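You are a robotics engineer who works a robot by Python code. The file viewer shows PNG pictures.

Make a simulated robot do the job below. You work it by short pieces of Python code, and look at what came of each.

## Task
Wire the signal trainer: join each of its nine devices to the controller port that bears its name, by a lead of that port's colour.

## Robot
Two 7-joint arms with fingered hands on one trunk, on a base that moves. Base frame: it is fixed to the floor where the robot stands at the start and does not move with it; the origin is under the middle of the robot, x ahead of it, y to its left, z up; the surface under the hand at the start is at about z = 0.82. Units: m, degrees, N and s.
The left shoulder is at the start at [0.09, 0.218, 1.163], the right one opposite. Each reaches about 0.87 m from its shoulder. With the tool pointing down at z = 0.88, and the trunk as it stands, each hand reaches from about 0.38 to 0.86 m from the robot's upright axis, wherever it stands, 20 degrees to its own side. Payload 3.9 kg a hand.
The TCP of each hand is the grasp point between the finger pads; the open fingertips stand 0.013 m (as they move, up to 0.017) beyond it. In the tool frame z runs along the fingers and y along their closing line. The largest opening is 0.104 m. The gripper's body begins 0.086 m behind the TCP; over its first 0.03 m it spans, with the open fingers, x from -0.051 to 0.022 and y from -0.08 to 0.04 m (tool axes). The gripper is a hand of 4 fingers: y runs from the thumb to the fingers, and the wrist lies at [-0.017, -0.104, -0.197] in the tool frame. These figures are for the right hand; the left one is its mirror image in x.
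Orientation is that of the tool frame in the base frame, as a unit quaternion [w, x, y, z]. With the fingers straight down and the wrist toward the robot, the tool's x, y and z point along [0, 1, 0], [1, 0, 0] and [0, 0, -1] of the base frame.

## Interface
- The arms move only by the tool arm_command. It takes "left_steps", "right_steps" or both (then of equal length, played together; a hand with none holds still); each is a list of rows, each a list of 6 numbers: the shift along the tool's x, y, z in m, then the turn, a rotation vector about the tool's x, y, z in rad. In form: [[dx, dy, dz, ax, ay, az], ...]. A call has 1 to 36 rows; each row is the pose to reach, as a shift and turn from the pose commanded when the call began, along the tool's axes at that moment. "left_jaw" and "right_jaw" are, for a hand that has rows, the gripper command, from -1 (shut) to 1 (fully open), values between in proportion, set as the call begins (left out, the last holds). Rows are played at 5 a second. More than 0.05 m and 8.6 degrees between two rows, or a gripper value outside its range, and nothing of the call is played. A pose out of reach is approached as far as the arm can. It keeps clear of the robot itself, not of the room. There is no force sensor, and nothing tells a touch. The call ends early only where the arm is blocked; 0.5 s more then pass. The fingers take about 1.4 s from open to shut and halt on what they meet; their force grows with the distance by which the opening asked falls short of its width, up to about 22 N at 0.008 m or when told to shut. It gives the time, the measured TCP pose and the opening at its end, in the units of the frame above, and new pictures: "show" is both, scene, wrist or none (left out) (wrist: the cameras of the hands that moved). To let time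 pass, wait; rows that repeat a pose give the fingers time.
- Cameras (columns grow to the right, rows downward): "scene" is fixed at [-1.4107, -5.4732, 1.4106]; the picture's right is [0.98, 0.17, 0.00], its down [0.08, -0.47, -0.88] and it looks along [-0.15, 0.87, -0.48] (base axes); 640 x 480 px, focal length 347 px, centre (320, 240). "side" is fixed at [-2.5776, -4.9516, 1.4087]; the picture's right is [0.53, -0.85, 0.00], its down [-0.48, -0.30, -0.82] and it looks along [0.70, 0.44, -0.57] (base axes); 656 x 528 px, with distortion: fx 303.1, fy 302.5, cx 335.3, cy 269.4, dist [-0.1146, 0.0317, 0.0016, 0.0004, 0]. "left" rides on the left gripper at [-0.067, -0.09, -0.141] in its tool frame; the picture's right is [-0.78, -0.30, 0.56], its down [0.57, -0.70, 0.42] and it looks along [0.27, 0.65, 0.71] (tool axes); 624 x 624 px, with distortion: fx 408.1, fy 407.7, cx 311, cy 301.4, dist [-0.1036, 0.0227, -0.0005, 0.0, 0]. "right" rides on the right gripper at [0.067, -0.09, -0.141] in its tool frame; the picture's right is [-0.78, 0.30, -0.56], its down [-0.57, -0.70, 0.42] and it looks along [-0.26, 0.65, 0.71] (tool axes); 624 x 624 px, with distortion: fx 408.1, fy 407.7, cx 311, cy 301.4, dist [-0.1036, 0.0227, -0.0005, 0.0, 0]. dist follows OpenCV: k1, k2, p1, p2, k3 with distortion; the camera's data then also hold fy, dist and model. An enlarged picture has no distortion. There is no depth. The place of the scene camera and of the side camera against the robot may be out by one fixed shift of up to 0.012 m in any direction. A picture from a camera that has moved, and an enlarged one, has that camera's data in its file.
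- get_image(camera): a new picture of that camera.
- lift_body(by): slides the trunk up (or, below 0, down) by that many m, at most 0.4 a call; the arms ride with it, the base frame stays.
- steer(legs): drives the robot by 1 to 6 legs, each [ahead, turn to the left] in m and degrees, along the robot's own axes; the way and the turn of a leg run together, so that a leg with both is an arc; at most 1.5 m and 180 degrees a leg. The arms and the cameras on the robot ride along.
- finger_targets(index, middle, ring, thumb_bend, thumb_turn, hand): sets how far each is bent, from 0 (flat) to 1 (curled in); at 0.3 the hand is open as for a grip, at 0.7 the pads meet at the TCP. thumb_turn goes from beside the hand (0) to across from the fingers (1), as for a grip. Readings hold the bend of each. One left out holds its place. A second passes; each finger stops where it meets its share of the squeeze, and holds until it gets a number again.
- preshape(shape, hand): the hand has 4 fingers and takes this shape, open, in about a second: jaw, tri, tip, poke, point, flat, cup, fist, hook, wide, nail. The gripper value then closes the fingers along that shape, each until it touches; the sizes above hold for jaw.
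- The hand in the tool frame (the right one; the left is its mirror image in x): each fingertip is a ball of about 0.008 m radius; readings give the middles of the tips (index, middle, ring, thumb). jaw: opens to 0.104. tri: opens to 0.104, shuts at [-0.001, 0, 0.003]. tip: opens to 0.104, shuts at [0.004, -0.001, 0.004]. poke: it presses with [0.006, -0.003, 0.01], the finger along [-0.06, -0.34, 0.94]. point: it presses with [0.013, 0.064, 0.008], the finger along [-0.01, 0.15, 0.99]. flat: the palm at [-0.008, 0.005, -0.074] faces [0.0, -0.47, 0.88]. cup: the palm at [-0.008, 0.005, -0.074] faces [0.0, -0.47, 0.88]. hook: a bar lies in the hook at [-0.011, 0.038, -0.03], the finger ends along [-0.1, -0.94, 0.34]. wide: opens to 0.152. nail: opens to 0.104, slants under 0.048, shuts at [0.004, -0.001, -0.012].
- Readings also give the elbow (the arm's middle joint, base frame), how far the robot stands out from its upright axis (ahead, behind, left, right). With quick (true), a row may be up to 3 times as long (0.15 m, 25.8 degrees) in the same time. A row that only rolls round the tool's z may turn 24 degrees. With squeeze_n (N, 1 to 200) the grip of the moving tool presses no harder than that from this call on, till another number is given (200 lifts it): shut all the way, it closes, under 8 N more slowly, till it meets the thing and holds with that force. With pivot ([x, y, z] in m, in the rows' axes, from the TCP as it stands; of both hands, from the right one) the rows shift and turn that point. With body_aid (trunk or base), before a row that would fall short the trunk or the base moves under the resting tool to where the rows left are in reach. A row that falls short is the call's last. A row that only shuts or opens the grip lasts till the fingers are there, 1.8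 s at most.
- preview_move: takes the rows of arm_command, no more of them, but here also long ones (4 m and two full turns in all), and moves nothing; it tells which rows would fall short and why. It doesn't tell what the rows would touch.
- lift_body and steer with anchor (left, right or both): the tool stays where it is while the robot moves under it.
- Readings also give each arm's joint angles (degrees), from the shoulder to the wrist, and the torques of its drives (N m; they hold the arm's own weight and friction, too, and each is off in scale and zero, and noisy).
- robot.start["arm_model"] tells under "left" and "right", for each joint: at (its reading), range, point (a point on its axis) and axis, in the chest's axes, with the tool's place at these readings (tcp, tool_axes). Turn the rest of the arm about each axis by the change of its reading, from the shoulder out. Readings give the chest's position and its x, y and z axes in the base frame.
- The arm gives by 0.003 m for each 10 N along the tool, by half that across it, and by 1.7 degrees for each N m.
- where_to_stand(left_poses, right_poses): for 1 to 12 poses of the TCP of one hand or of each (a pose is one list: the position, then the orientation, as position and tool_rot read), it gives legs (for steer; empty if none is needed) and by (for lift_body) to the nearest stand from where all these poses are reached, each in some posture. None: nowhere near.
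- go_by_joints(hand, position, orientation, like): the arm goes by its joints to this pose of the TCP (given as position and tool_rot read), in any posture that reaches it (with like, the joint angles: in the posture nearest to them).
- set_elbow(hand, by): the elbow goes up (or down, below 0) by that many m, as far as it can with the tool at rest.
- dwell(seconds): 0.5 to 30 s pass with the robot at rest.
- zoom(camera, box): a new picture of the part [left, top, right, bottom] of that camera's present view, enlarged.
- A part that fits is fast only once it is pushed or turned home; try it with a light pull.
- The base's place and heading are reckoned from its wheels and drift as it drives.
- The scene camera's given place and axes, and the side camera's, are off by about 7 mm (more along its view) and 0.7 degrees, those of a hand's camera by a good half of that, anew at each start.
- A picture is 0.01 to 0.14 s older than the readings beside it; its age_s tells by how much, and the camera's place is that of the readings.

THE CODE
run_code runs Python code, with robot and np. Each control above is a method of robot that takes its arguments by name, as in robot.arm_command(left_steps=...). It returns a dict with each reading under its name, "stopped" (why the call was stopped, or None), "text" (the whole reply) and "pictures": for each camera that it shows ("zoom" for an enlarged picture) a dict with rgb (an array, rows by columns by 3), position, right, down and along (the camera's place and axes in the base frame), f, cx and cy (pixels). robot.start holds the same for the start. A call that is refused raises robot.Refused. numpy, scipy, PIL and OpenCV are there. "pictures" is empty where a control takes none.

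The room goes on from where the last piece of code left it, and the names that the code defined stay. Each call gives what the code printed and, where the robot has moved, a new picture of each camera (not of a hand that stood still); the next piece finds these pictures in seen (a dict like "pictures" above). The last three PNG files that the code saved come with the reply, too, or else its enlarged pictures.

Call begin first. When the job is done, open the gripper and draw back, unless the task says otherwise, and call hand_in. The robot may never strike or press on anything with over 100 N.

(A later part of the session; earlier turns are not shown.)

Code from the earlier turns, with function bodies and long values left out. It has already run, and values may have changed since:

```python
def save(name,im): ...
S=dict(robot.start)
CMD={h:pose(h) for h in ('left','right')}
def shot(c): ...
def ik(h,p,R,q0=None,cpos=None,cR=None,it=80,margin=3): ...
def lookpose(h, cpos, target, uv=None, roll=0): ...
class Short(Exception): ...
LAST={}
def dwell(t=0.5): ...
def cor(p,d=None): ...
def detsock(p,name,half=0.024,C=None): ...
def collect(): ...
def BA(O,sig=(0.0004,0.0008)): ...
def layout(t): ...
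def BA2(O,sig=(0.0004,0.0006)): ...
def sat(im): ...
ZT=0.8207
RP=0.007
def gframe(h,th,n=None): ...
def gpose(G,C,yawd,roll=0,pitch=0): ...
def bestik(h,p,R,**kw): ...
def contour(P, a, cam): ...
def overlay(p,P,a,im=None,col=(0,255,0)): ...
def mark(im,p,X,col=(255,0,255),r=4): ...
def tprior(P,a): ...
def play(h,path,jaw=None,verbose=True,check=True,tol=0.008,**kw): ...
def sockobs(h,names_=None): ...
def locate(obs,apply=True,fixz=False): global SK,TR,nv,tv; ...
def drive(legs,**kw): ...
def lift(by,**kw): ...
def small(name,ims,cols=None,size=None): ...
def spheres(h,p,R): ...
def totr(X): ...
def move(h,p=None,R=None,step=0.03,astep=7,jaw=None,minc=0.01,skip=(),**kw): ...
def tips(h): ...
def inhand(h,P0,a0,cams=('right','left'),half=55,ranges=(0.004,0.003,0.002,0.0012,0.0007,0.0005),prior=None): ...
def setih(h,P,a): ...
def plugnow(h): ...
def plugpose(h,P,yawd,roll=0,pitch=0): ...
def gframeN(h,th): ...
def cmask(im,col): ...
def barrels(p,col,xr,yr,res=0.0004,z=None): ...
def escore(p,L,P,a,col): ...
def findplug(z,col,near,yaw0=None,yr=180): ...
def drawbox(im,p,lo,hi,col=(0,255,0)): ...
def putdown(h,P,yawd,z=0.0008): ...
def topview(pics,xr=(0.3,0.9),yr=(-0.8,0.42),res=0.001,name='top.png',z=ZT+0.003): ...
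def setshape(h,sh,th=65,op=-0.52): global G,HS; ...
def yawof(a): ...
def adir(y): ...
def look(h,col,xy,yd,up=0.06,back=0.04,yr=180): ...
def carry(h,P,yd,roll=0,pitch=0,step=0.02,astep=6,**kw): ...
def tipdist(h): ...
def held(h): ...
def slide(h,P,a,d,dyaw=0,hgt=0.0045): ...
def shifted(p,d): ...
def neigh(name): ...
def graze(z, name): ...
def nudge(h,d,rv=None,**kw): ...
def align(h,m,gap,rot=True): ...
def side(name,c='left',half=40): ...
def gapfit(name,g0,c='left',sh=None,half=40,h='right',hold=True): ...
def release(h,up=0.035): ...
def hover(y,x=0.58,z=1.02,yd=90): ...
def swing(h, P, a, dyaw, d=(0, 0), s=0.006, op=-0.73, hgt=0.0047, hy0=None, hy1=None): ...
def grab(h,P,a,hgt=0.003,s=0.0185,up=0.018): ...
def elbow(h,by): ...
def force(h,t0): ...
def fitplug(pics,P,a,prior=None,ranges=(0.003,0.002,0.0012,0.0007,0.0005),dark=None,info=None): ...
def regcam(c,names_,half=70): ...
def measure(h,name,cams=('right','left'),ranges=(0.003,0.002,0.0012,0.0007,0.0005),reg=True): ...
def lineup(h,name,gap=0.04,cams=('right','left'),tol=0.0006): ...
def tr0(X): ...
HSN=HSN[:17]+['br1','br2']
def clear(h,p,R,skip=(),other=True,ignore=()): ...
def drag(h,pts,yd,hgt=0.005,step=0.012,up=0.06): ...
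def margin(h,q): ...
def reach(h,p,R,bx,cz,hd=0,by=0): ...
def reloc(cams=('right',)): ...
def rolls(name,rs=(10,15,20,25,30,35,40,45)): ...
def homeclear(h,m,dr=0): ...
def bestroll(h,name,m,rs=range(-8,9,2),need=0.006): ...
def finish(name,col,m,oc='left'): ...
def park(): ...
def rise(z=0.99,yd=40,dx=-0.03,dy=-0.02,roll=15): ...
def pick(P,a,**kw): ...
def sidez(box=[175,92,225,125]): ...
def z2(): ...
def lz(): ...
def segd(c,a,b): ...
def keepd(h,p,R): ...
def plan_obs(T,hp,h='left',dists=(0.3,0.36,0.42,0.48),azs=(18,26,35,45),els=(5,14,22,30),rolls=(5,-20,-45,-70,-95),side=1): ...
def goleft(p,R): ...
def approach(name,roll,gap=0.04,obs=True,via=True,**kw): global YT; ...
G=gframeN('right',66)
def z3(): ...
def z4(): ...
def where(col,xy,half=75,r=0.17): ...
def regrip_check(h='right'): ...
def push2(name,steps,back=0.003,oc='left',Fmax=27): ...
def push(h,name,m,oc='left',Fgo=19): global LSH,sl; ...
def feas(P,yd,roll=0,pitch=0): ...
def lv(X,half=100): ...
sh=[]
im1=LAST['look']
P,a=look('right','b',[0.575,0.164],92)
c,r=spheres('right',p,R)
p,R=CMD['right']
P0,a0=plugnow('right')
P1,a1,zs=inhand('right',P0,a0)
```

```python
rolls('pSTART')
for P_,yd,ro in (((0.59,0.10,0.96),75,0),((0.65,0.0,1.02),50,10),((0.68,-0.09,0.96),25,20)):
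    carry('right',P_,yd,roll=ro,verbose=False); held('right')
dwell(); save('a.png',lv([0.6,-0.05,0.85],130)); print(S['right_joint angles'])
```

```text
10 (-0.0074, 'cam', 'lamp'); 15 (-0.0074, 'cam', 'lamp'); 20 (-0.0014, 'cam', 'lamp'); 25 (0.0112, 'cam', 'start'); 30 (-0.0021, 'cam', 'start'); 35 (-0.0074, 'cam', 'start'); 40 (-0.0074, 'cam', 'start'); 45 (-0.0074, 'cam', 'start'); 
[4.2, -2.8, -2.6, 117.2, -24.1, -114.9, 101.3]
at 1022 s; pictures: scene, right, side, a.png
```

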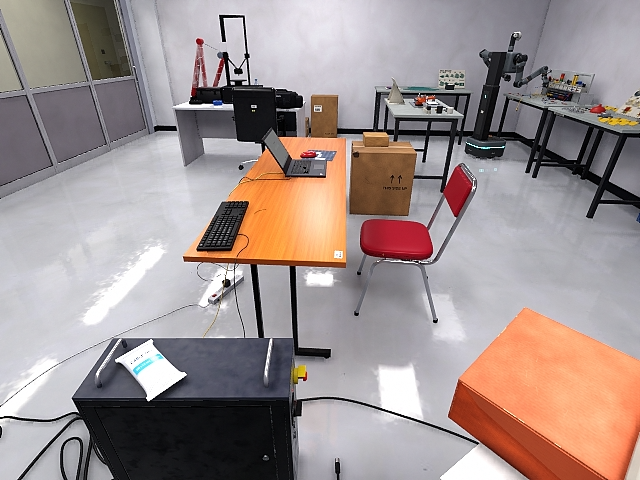

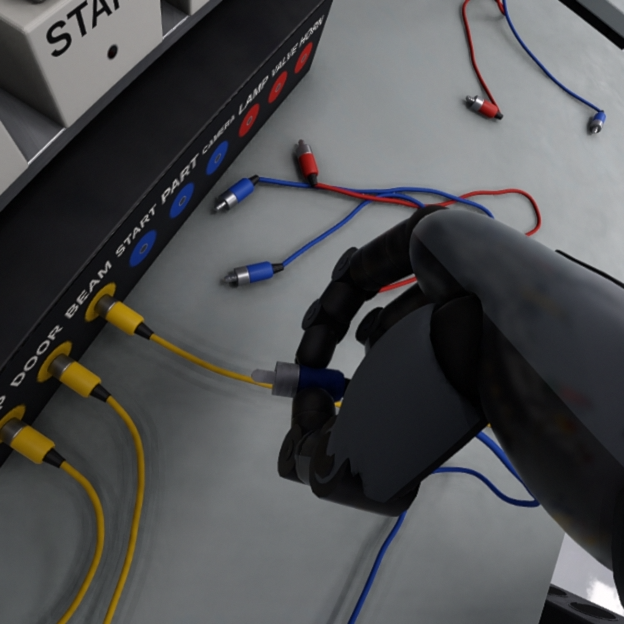

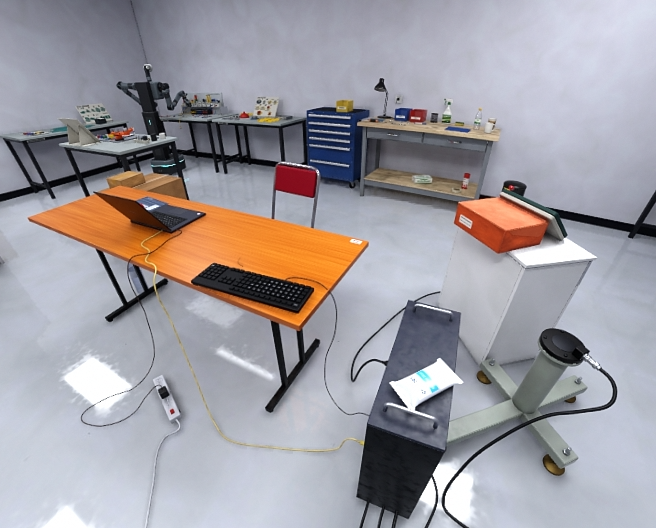

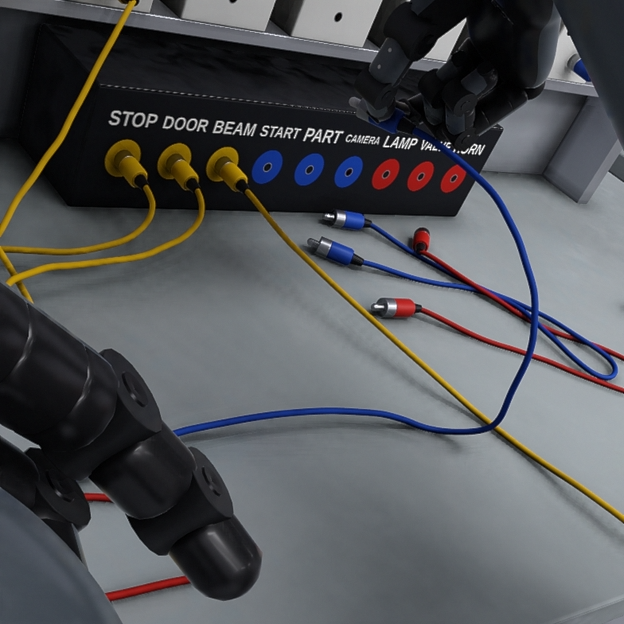

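```python
m=approach('pSTART',25)
print([(d,homeclear('right',m,d)) for d in (-6,-3,0,3,6)])
```

```text
right at [ 0.7186 -0.125   0.8521] err mm [-1.3  1.6 -0.4] deg [-0.1 -0.2 -0.1] w 0.0053 q [6.2, 9.9, -2.2, 98.5, -4.8, -104.8, 131.0] elbow z 1.0013
obs [ 2.06  0.42 35.   14.    5.  ] [0.681  0.1032 0.9301] [ 32.  24. -54.  70. -38.  30.  68.]
tip(depth,right,up) [-44.27  -3.94  -0.32] axis(r,u) [-3.2 -3.5] inl 93 td 25.6 tool [18.4 -8.4 -4.2] [ 0.885 -0.283  0.369]  r:[-2.   0.7 -0. ]2 l:[0.9 0.3 1.2]1
tip(depth,right,up) [-38.78  -0.43  -0.52] axis(r,u) [-0.4 -0.4] inl 76 td 25.6 tool [19.7 -8.7 -5.2] [ 0.885 -0.281  0.371]  r:[-2.6  1.4 -0.4]2 l:[0.9 0.3 1.3]1
tip(depth,right,up) [-39.94   0.65   0.11] axis(r,u) [-0.5 -0.4] inl 82 td 25.6 tool [21.1 -7.2 -4.1] [ 0.884 -0.284  0.371]  r:[-3.1  2.5 -0.3]2 l:[0.9 0.3 1.2]1
tip(depth,right,up) [-39.84  -0.38  -0.12] axis(r,u) [-0.4 -0.4] inl 79 td 25.6 tool [18.4 -7.5 -5. ] [ 0.885 -0.281  0.371]  r:[-1.9  0.2 -0.2]2 l:[0.9 0.3 1.2]1
[(-6, (0.0058, 'cam', 'lamp')), (-3, (0.0111, 'tmcp', 'ctrl')), (0, (0.0116, 'cam', 'start')), (3, (0.0053, 'cam', 'start')), (6, (0.0016, 'cam', 'start'))]
at 1032 s; pictures: scene, right, left, side, a.png
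```

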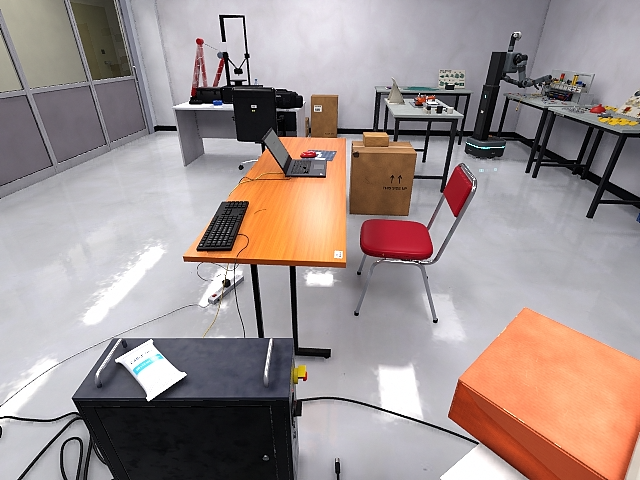

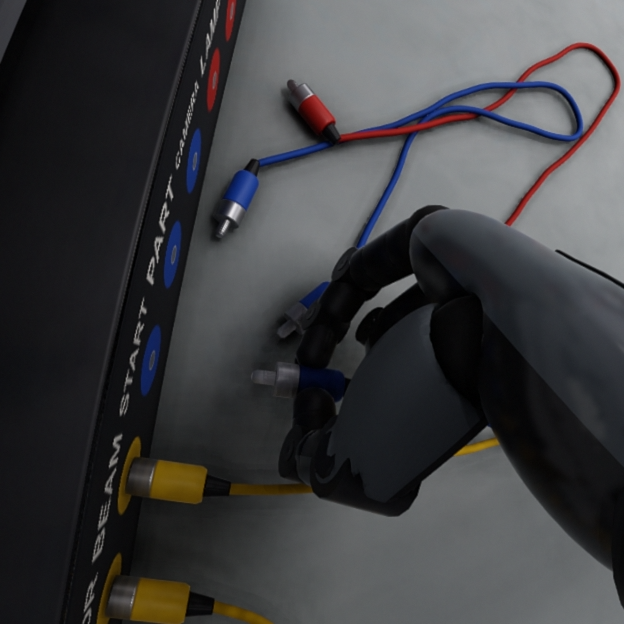

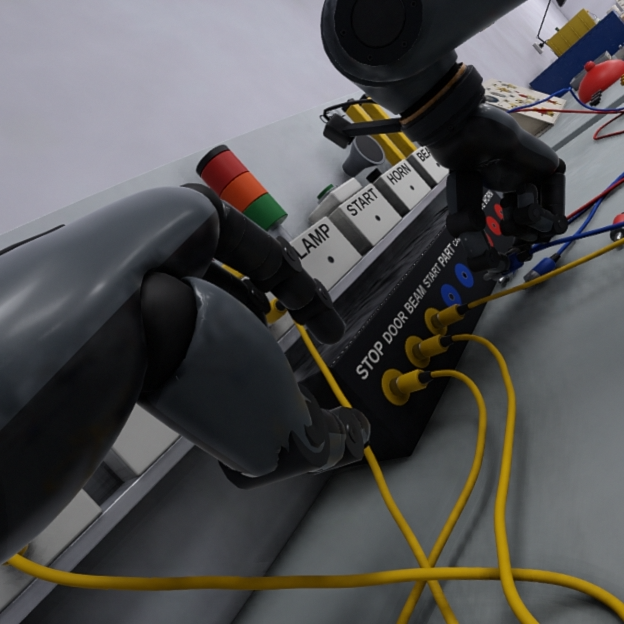

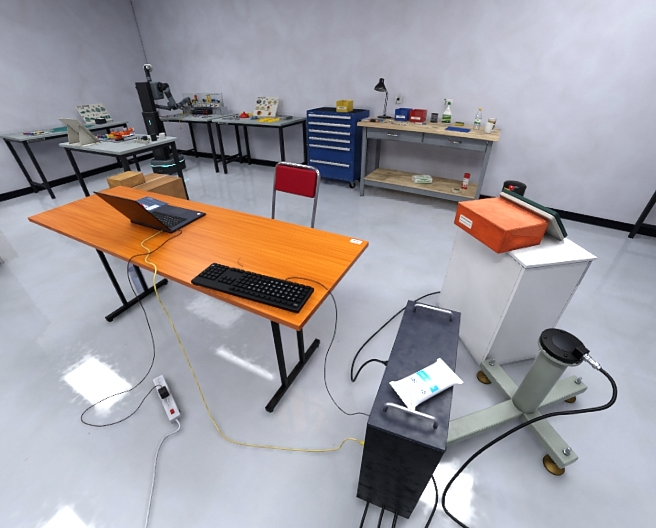

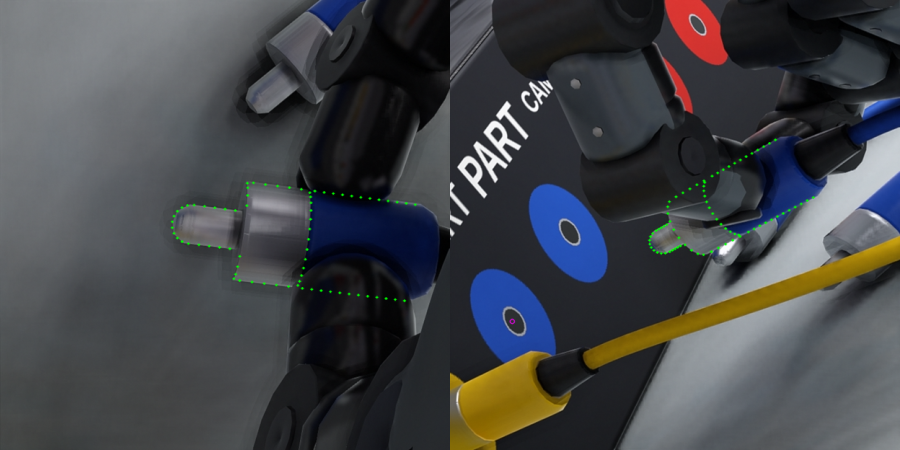

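```python
finish('pSTART','b',m)
```

```text
home clearance (0.0116, 'cam', 'start') best ((0.0116, 'cam', 'start'), 0)
3.5:0.6 F[4 0 1] | 8.0:5.3 F[7 0 0] | 12.0:6.5 F[14  0 -2] | 14.5:9.8 F[12  0  0] | 16.0:10.8 F[14  1  0] | 17.5:10.9 F[16  1 -1] | 10.6:10.1 F[1 1 2] | 8.6:8.7 F[-3  1  1] | 11.1:8.8 F[4 3 1]
at 1051 s; pictures: scene, right, side, a.png
```

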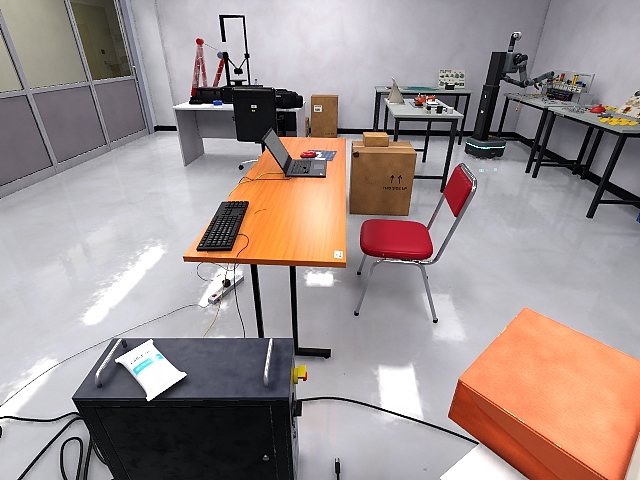

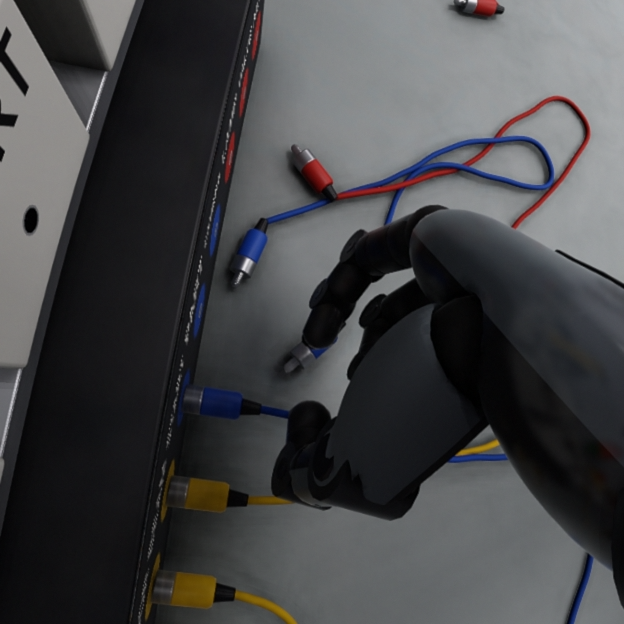

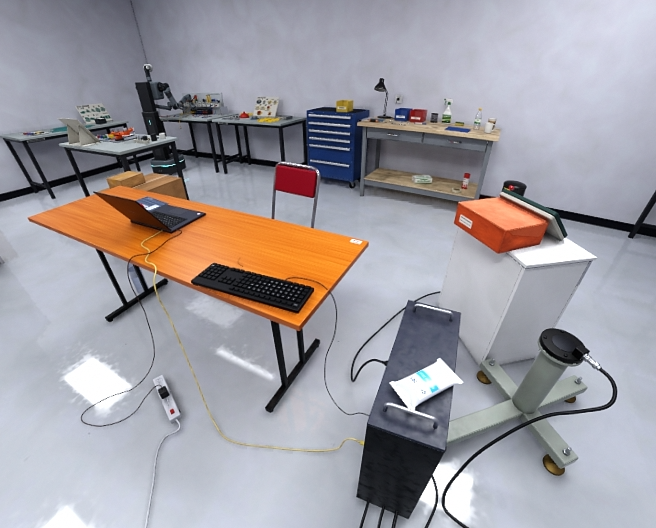

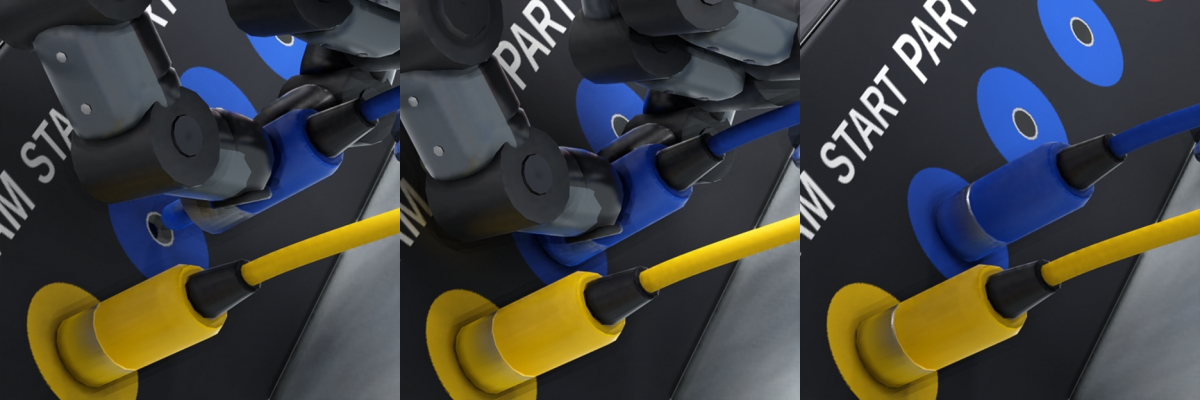

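```python
rise(0.93,yd=45,dx=-0.02,dy=-0.04,roll=5)
P,a=look('right','b',[0.73,-0.165],50); save('a.png',LAST['look'])
topview([shot('right')],xr=(0.55,0.85),yr=(-0.35,0.0),res=0.0005)
```

```text
found [ 0.7337 -0.1567  0.8277] yaw 52.7 pitch -0.7 inl 68 76
at 1054 s; pictures: scene, right, side, a.png, top.png
```

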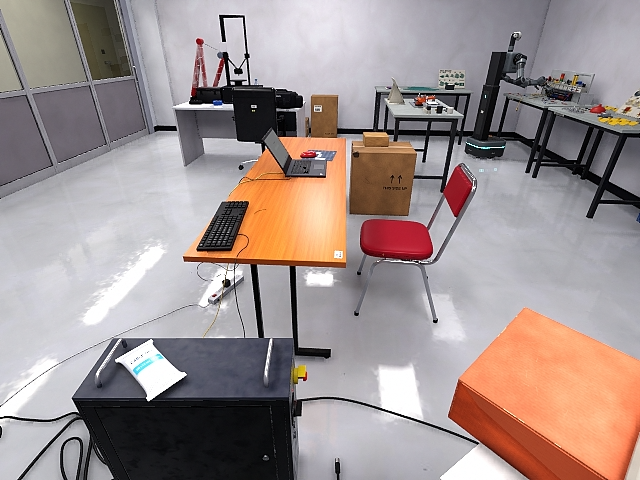

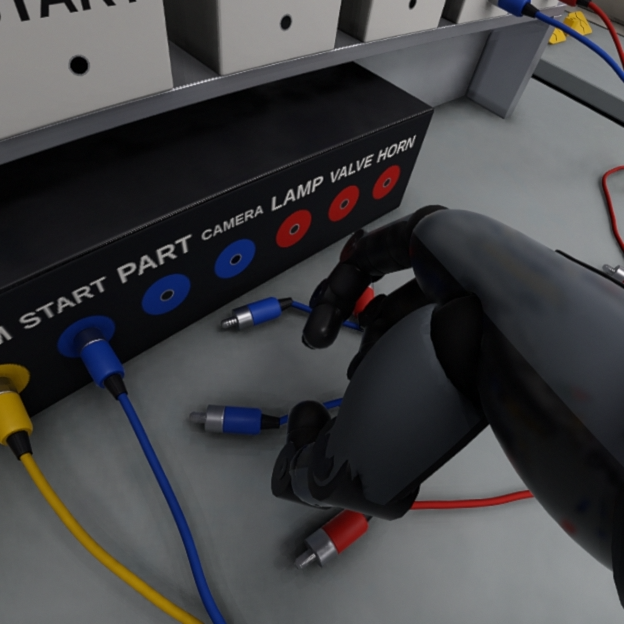

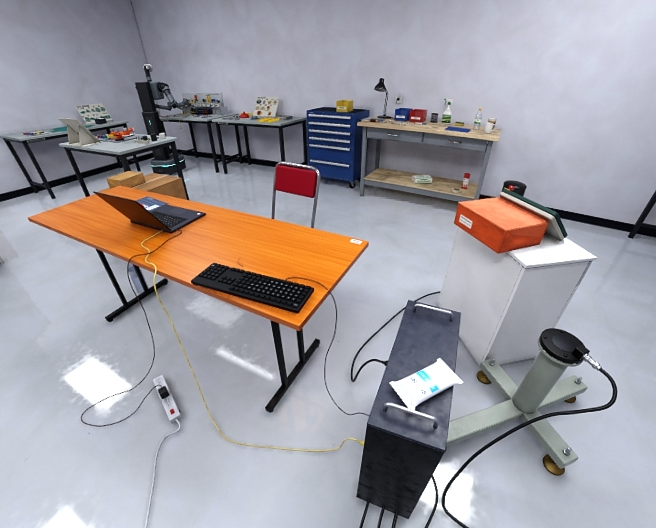

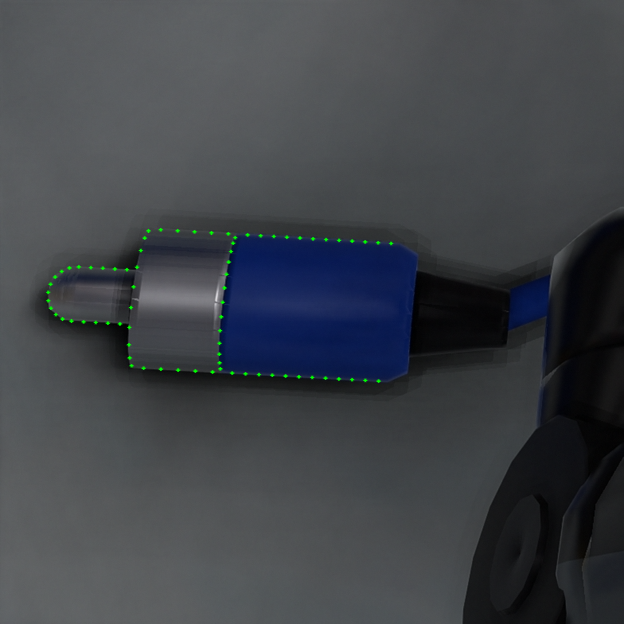

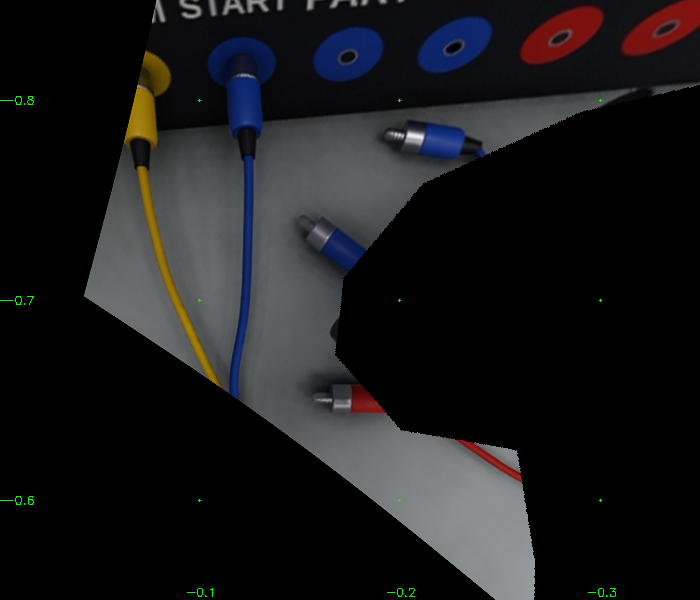

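```python
def watch(T,cams_,uv=(430,210),rolls_=(0,-20,20,-40,40)):
    out=[]
    for k,c in enumerate(cams_):
        for ro in rolls_:
            p,R=lookpose('left',np.array(c,float),np.array(T,float),uv=uv,roll=ro)
            if clear('left',p,R)[0]<0.05 or keepd('left',p,R)<0.04: continue
            q,e,pts=ik('left',p,R,margin=10,it=50)
            if e<0.001 and pts[3][2]>0.95 and q[3]>25: out.append((k+abs(ro)/30,p,R,c,ro,q.round()))
    for o in sorted(out,key=lambda o:o[0]):
        try: goleft(o[1],o[2]); dwell(); print('left at',o[1],o[3:]); return
        except Short as e: print('skip',o[3:5],str(e)[:90])
    raise Short('no watch pose')
watch([0.62,0.0,0.83],[(0.30,0.50,1.10),(0.28,0.42,1.10),(0.35,0.55,1.12),(0.25,0.35,1.10)])
pick(P,a)
p,R=CMD['right']; move('right',p+[-0.02,-0.02,0.05],R,step=0.012,verbose=False); dwell(); save('a.png',lv([0.66,-0.25,0.85],90))
```

```text
left at [0.4393 0.4308 1.0076] ((0.3, 0.5, 1.1), 0, array([  4.,  87., -31.,  99., -27.,  54.,  75.]))
grab err [0.  0.6 0.7] w 0.0076 0.0067 tipdist 25.0
at 1066 s; pictures: scene, right, left, side, a.png
```

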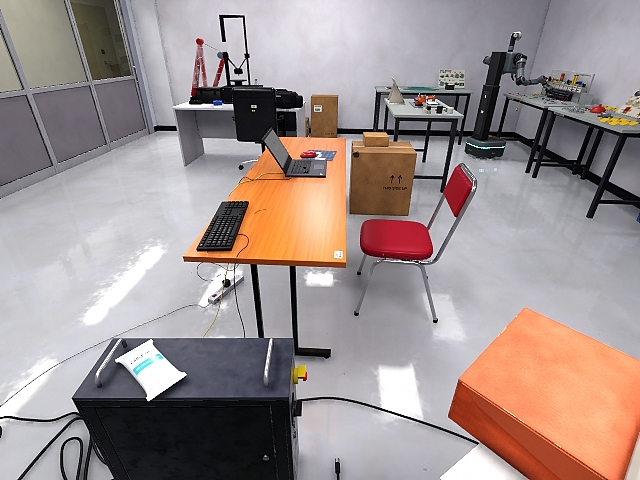

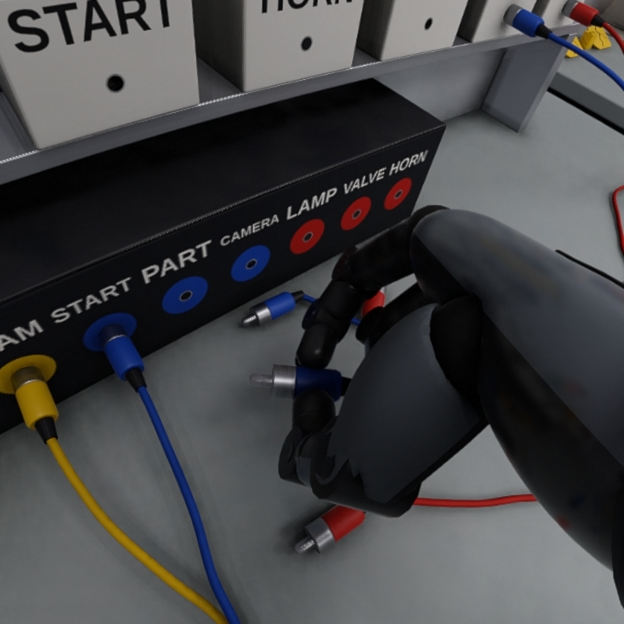

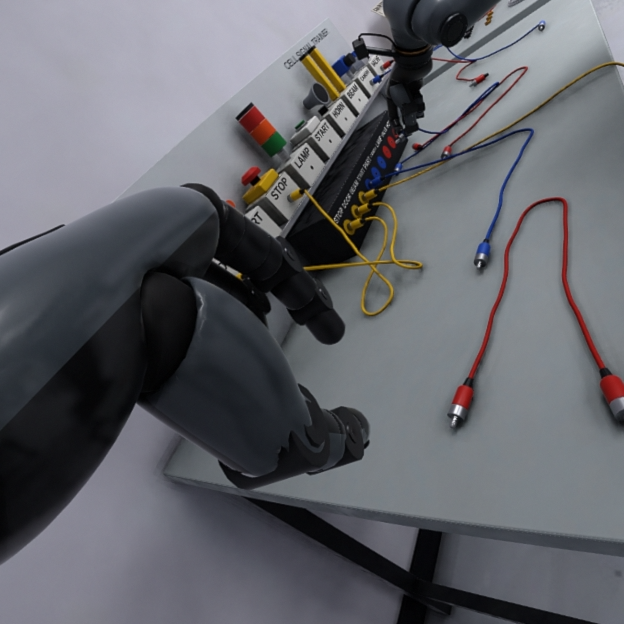

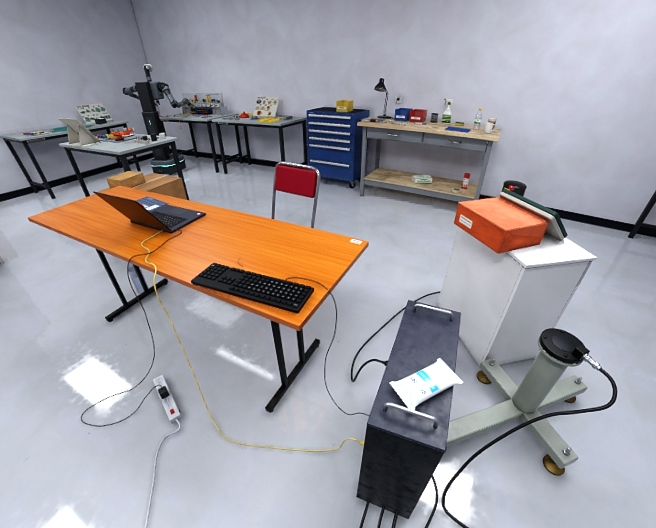

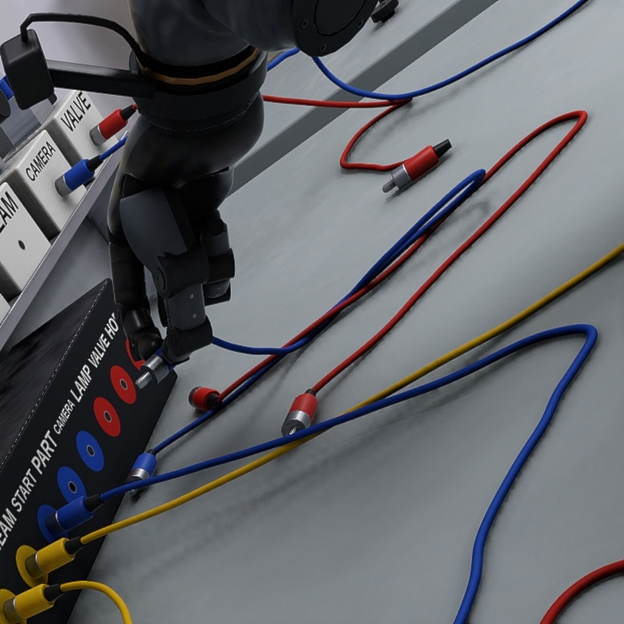

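```python
ims=[]
for P_,yd,pi in (((0.68,-0.25,1.02),60,-5),((0.68,-0.28,1.14),72,-22),((0.68,-0.29,1.26),85,-42)):
    carry('right',P_,yd,pitch=pi,step=0.014,verbose=False); held('right'); dwell(); ims.append(lv([0.68,-0.28,0.87],80))
small('a.png',ims,size=520); print(S['right_joint angles'])
```

```text
[-18.7, 47.0, 61.3, 125.9, 89.3, -83.6, 63.3]
at 1076 s; pictures: scene, right, side, a.png
```

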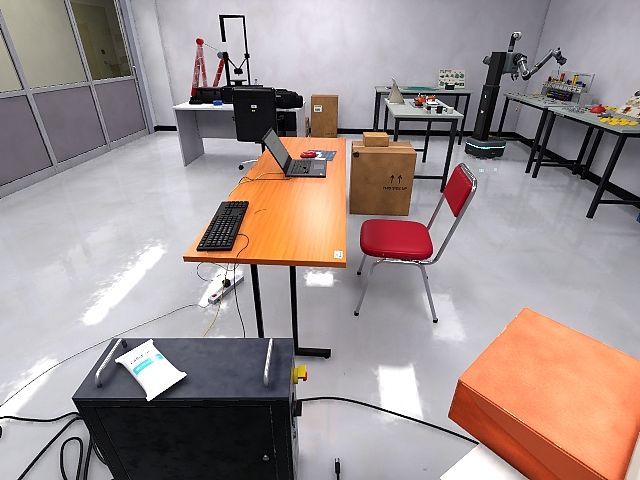

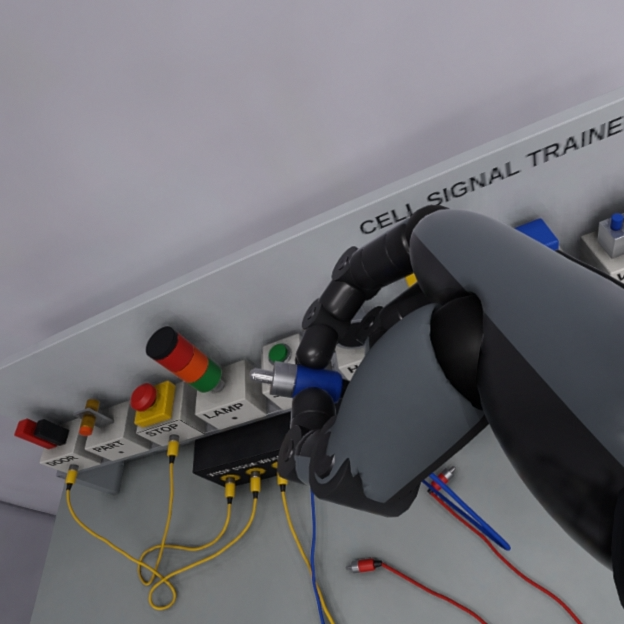

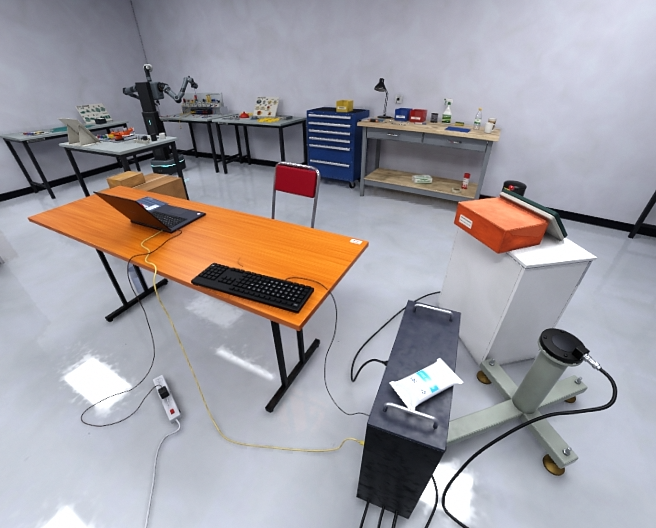

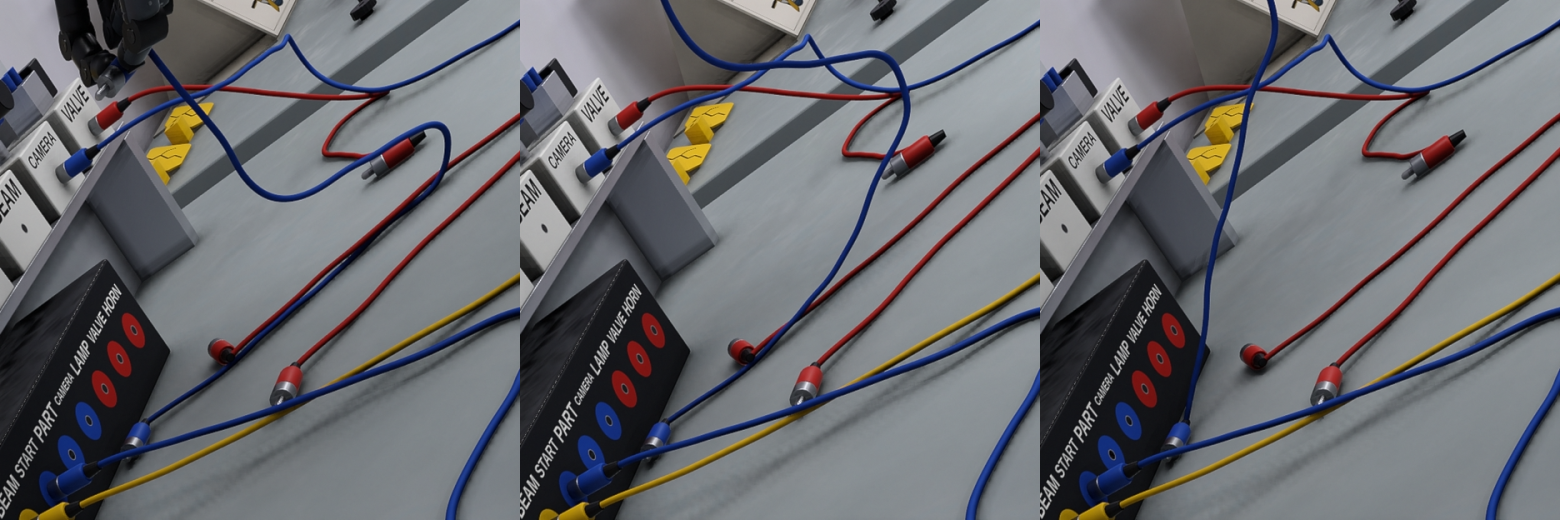

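```python
ims=[]
for P_,yd,pi in (((0.69,-0.25,1.38),92,-55),((0.68,-0.23,1.475),97,-60)):
    carry('right',P_,yd,pitch=pi,step=0.012,verbose=False); held('right'); dwell(); ims.append(lv([0.68,-0.28,0.87],80))
small('a.png',ims,size=520); print(S['right_joint angles'],S['chest position'])
for P_,yd,pi in (((0.62,0.0,1.475),110,-60),((0.58,0.15,1.475),115,-60),((0.56,0.30,1.46),125,-60),((0.56,0.30,1.46),110,-60),((0.56,0.30,1.40),125,-60)): print(P_,yd,feas(P_,yd,0,pi))
```

```text
[2.0, 71.5, 60.7, 108.8, 111.6, -85.5, 81.8] [0.1193, -0.0006, 1.2791]
(0.62, 0.0, 1.475) 110 (np.float64(0.0001), [13, 84, 35, 128, 114, -58, 98], 0.3284)
(0.58, 0.15, 1.475) 115 (np.float64(0.0002), [-19, 125, 56, 125, 129, -23, 101], 0.341)
(0.56, 0.3, 1.46) 125 (np.float64(0.0001), [80, 55, -43, 117, 78, -46, 121], 0.3248)
(0.56, 0.3, 1.46) 110 (np.float64(0.1692), [-6, 144, 42, 118, 151, 3, 106], 0.3401)
(0.56, 0.3, 1.4) 125 (np.float64(0.0001), [72, 55, -45, 122, 70, -43, 123], 0.2841)
at 1083 s; pictures: scene, right, side, a.png
```

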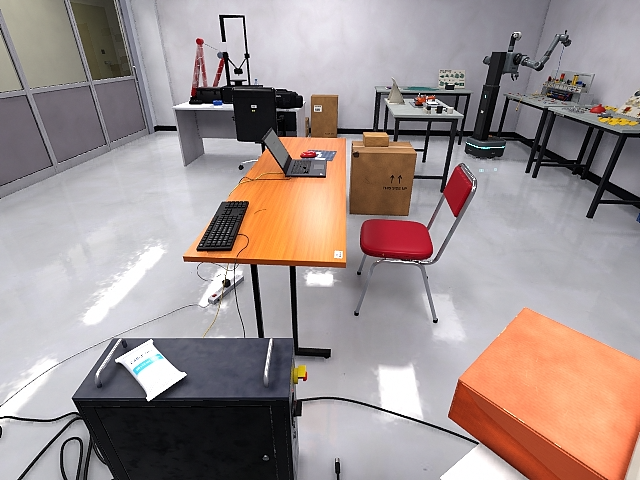

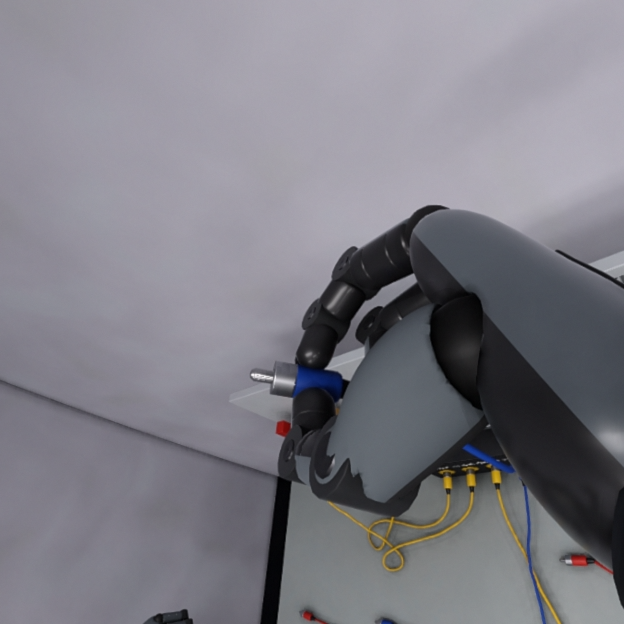

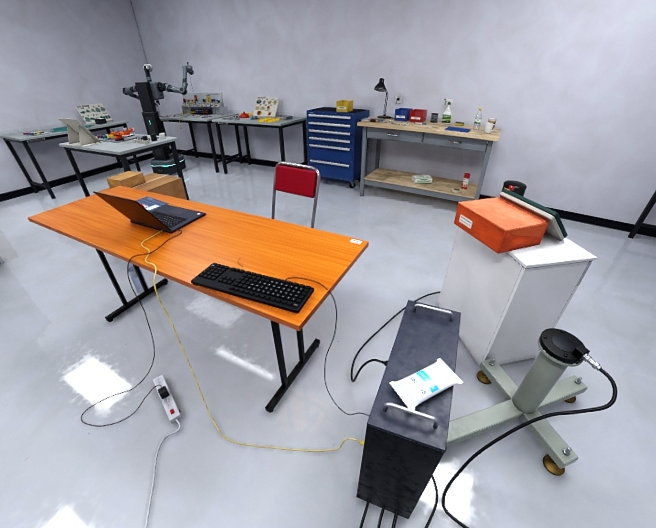

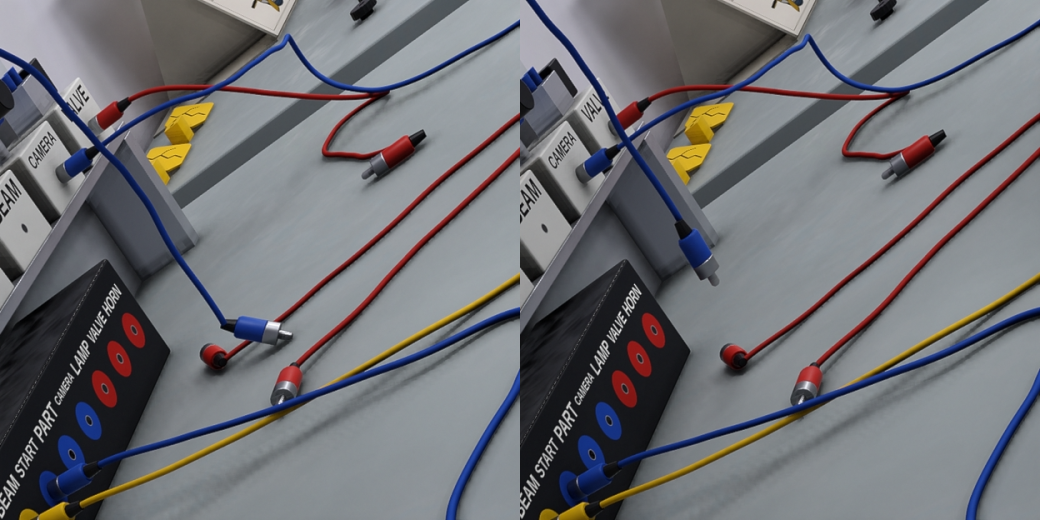

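```python
ims=[]
for P_,yd,pi in (((0.63,-0.05,1.475),115,-60),((0.585,0.12,1.47),132,-60),((0.565,0.29,1.45),142,-60)):
    carry('right',P_,yd,pitch=pi,step=0.012,astep=4,verbose=False); held('right'); print(S['right_joint angles'])
dwell(3); ims.append(lv([0.58,0.2,0.85],120))
carry('right',(0.565,0.29,1.412),142,pitch=-60,step=0.005,verbose=False); dwell(1); ims.append(lv([0.58,0.2,0.85],120))
for P_,yd,pi in (((0.565,0.25,1.398),140,-60),((0.565,0.20,1.388),136,-60),((0.565,0.16,1.37),130,-57)):
    carry('right',P_,yd,pitch=pi,step=0.008,astep=3,verbose=False); held('right')
dwell(); ims.append(lv([0.58,0.2,0.85],120))
small('a.png',ims,size=520); print(S['right_joint angles'])
```

```text
[12.2, 78.8, 39.7, 121.1, 120.9, -68.3, 86.5]
[54.2, 78.9, -9.9, 121.6, 121.9, -53.2, 86.2]
[78.0, 51.1, -36.5, 105.9, 106.1, -50.2, 87.6]
[51.5, 82.0, -22.2, 133.4, 108.5, -39.2, 91.7]
at 1109 s; pictures: scene, right, side, a.png
```

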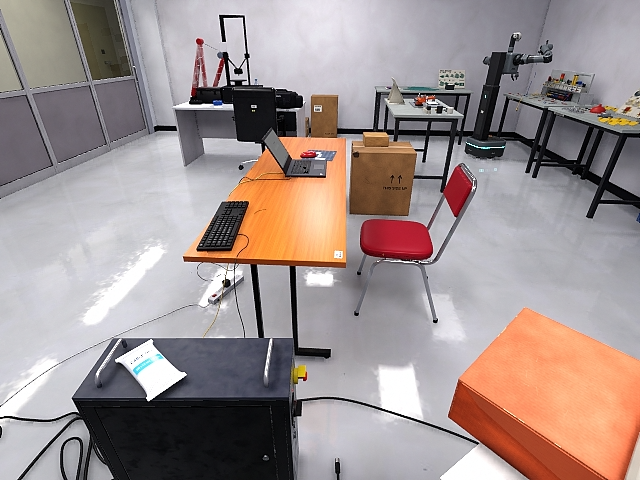

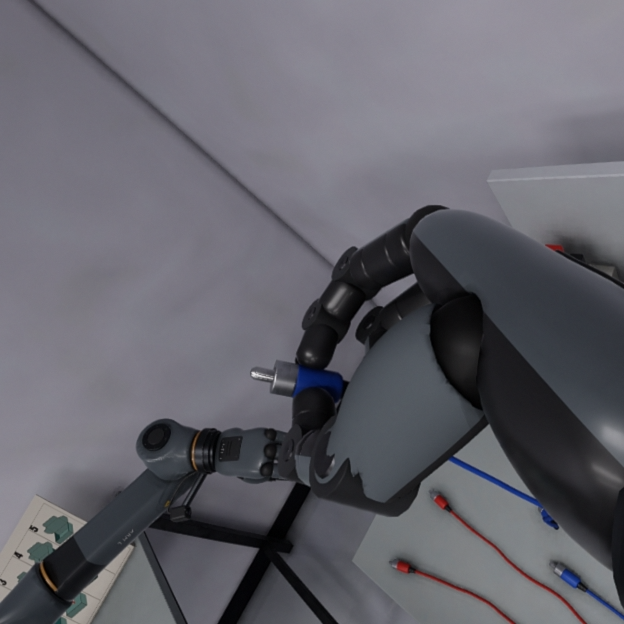

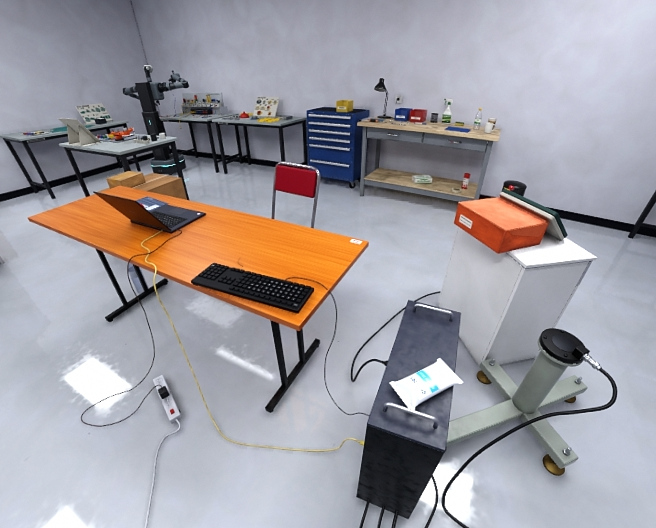

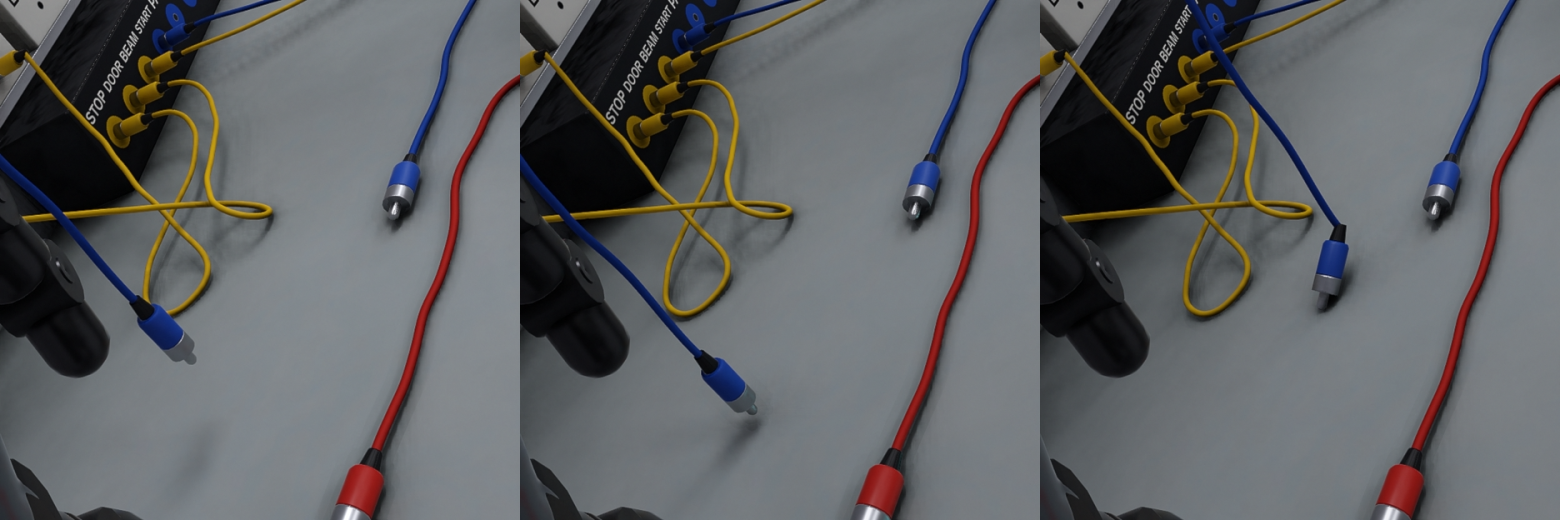

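```python
ims=[]
for P_,yd,ro,pi in (((0.59,0.08,1.29),118,0,-48),((0.63,-0.02,1.18),95,0,-30),((0.67,-0.11,1.06),65,5,-12),((0.69,-0.16,0.96),35,18,0)):
    carry('right',P_,yd,roll=ro,pitch=pi,step=0.012,astep=4,verbose=False); held('right'); dwell(); print(S['right_joint angles']); ims.append(lv([0.6,0.1,0.85],130))
small('a.png',ims,size=400); rolls('pPART')
```

```text
[27.5, 120.2, -10.9, 142.4, 132.6, -16.2, 72.5]
Traceback (most recent call last):
  File "code130", line 4, in <module>
    carry('right',P_,yd,roll=ro,pitch=pi,step=0.012,astep=4,verbose=False); held('right'); dwell(); print(S['right_joint angles']); ims.append(lv([0.6,0.1,0.85],130))
    ~~~~~^^^^^^^^^^^^^^^^^^^^^^^^^^^^^^^^^^^^^^^^^^^^^^^^^^^^^^^^^^^^^^^^^
  File "code31", line 3, in carry
    p,R=plugpose(h,np.array(P,float),yd,roll,pitch); return move(h,p,R,step=step,astep=astep,**kw)
                                                            ~~~~^^^^^^^^^^^^^^^^^^^^^^^^^^^^^^^^^^
  File "code18", line 30, in move
    return play(h,path,jaw=jaw,**kw)
  File "code16", line 12, in play
    if not t.startswith('every row is in reach'): raise Short('preview: '+t)
                                                  ^^^^^^^^^^^^^^^^^^^^^^^^^^
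Short: preview: right hand would fall short: row 8, 9, 10, 11, 12, 13, 14 (row 8: joint 4, 5 at its end (1 is at the shoulder); short by 0.007 m and 1.0 degrees; another posture of the arm reaches the last pose; with body_aid the robot looks for a place from which the rows are in reach)
right fingertips at the last pose, as now bent (base frame): [[0.642, -0.035, 1.175], [0.629, -0.079, 1.194], [0.622, -0.097, 1.185], [0.618, -0.038, 1.173]]
at 1114 s; pictures: scene, right, side, 2419_zoom.png
```

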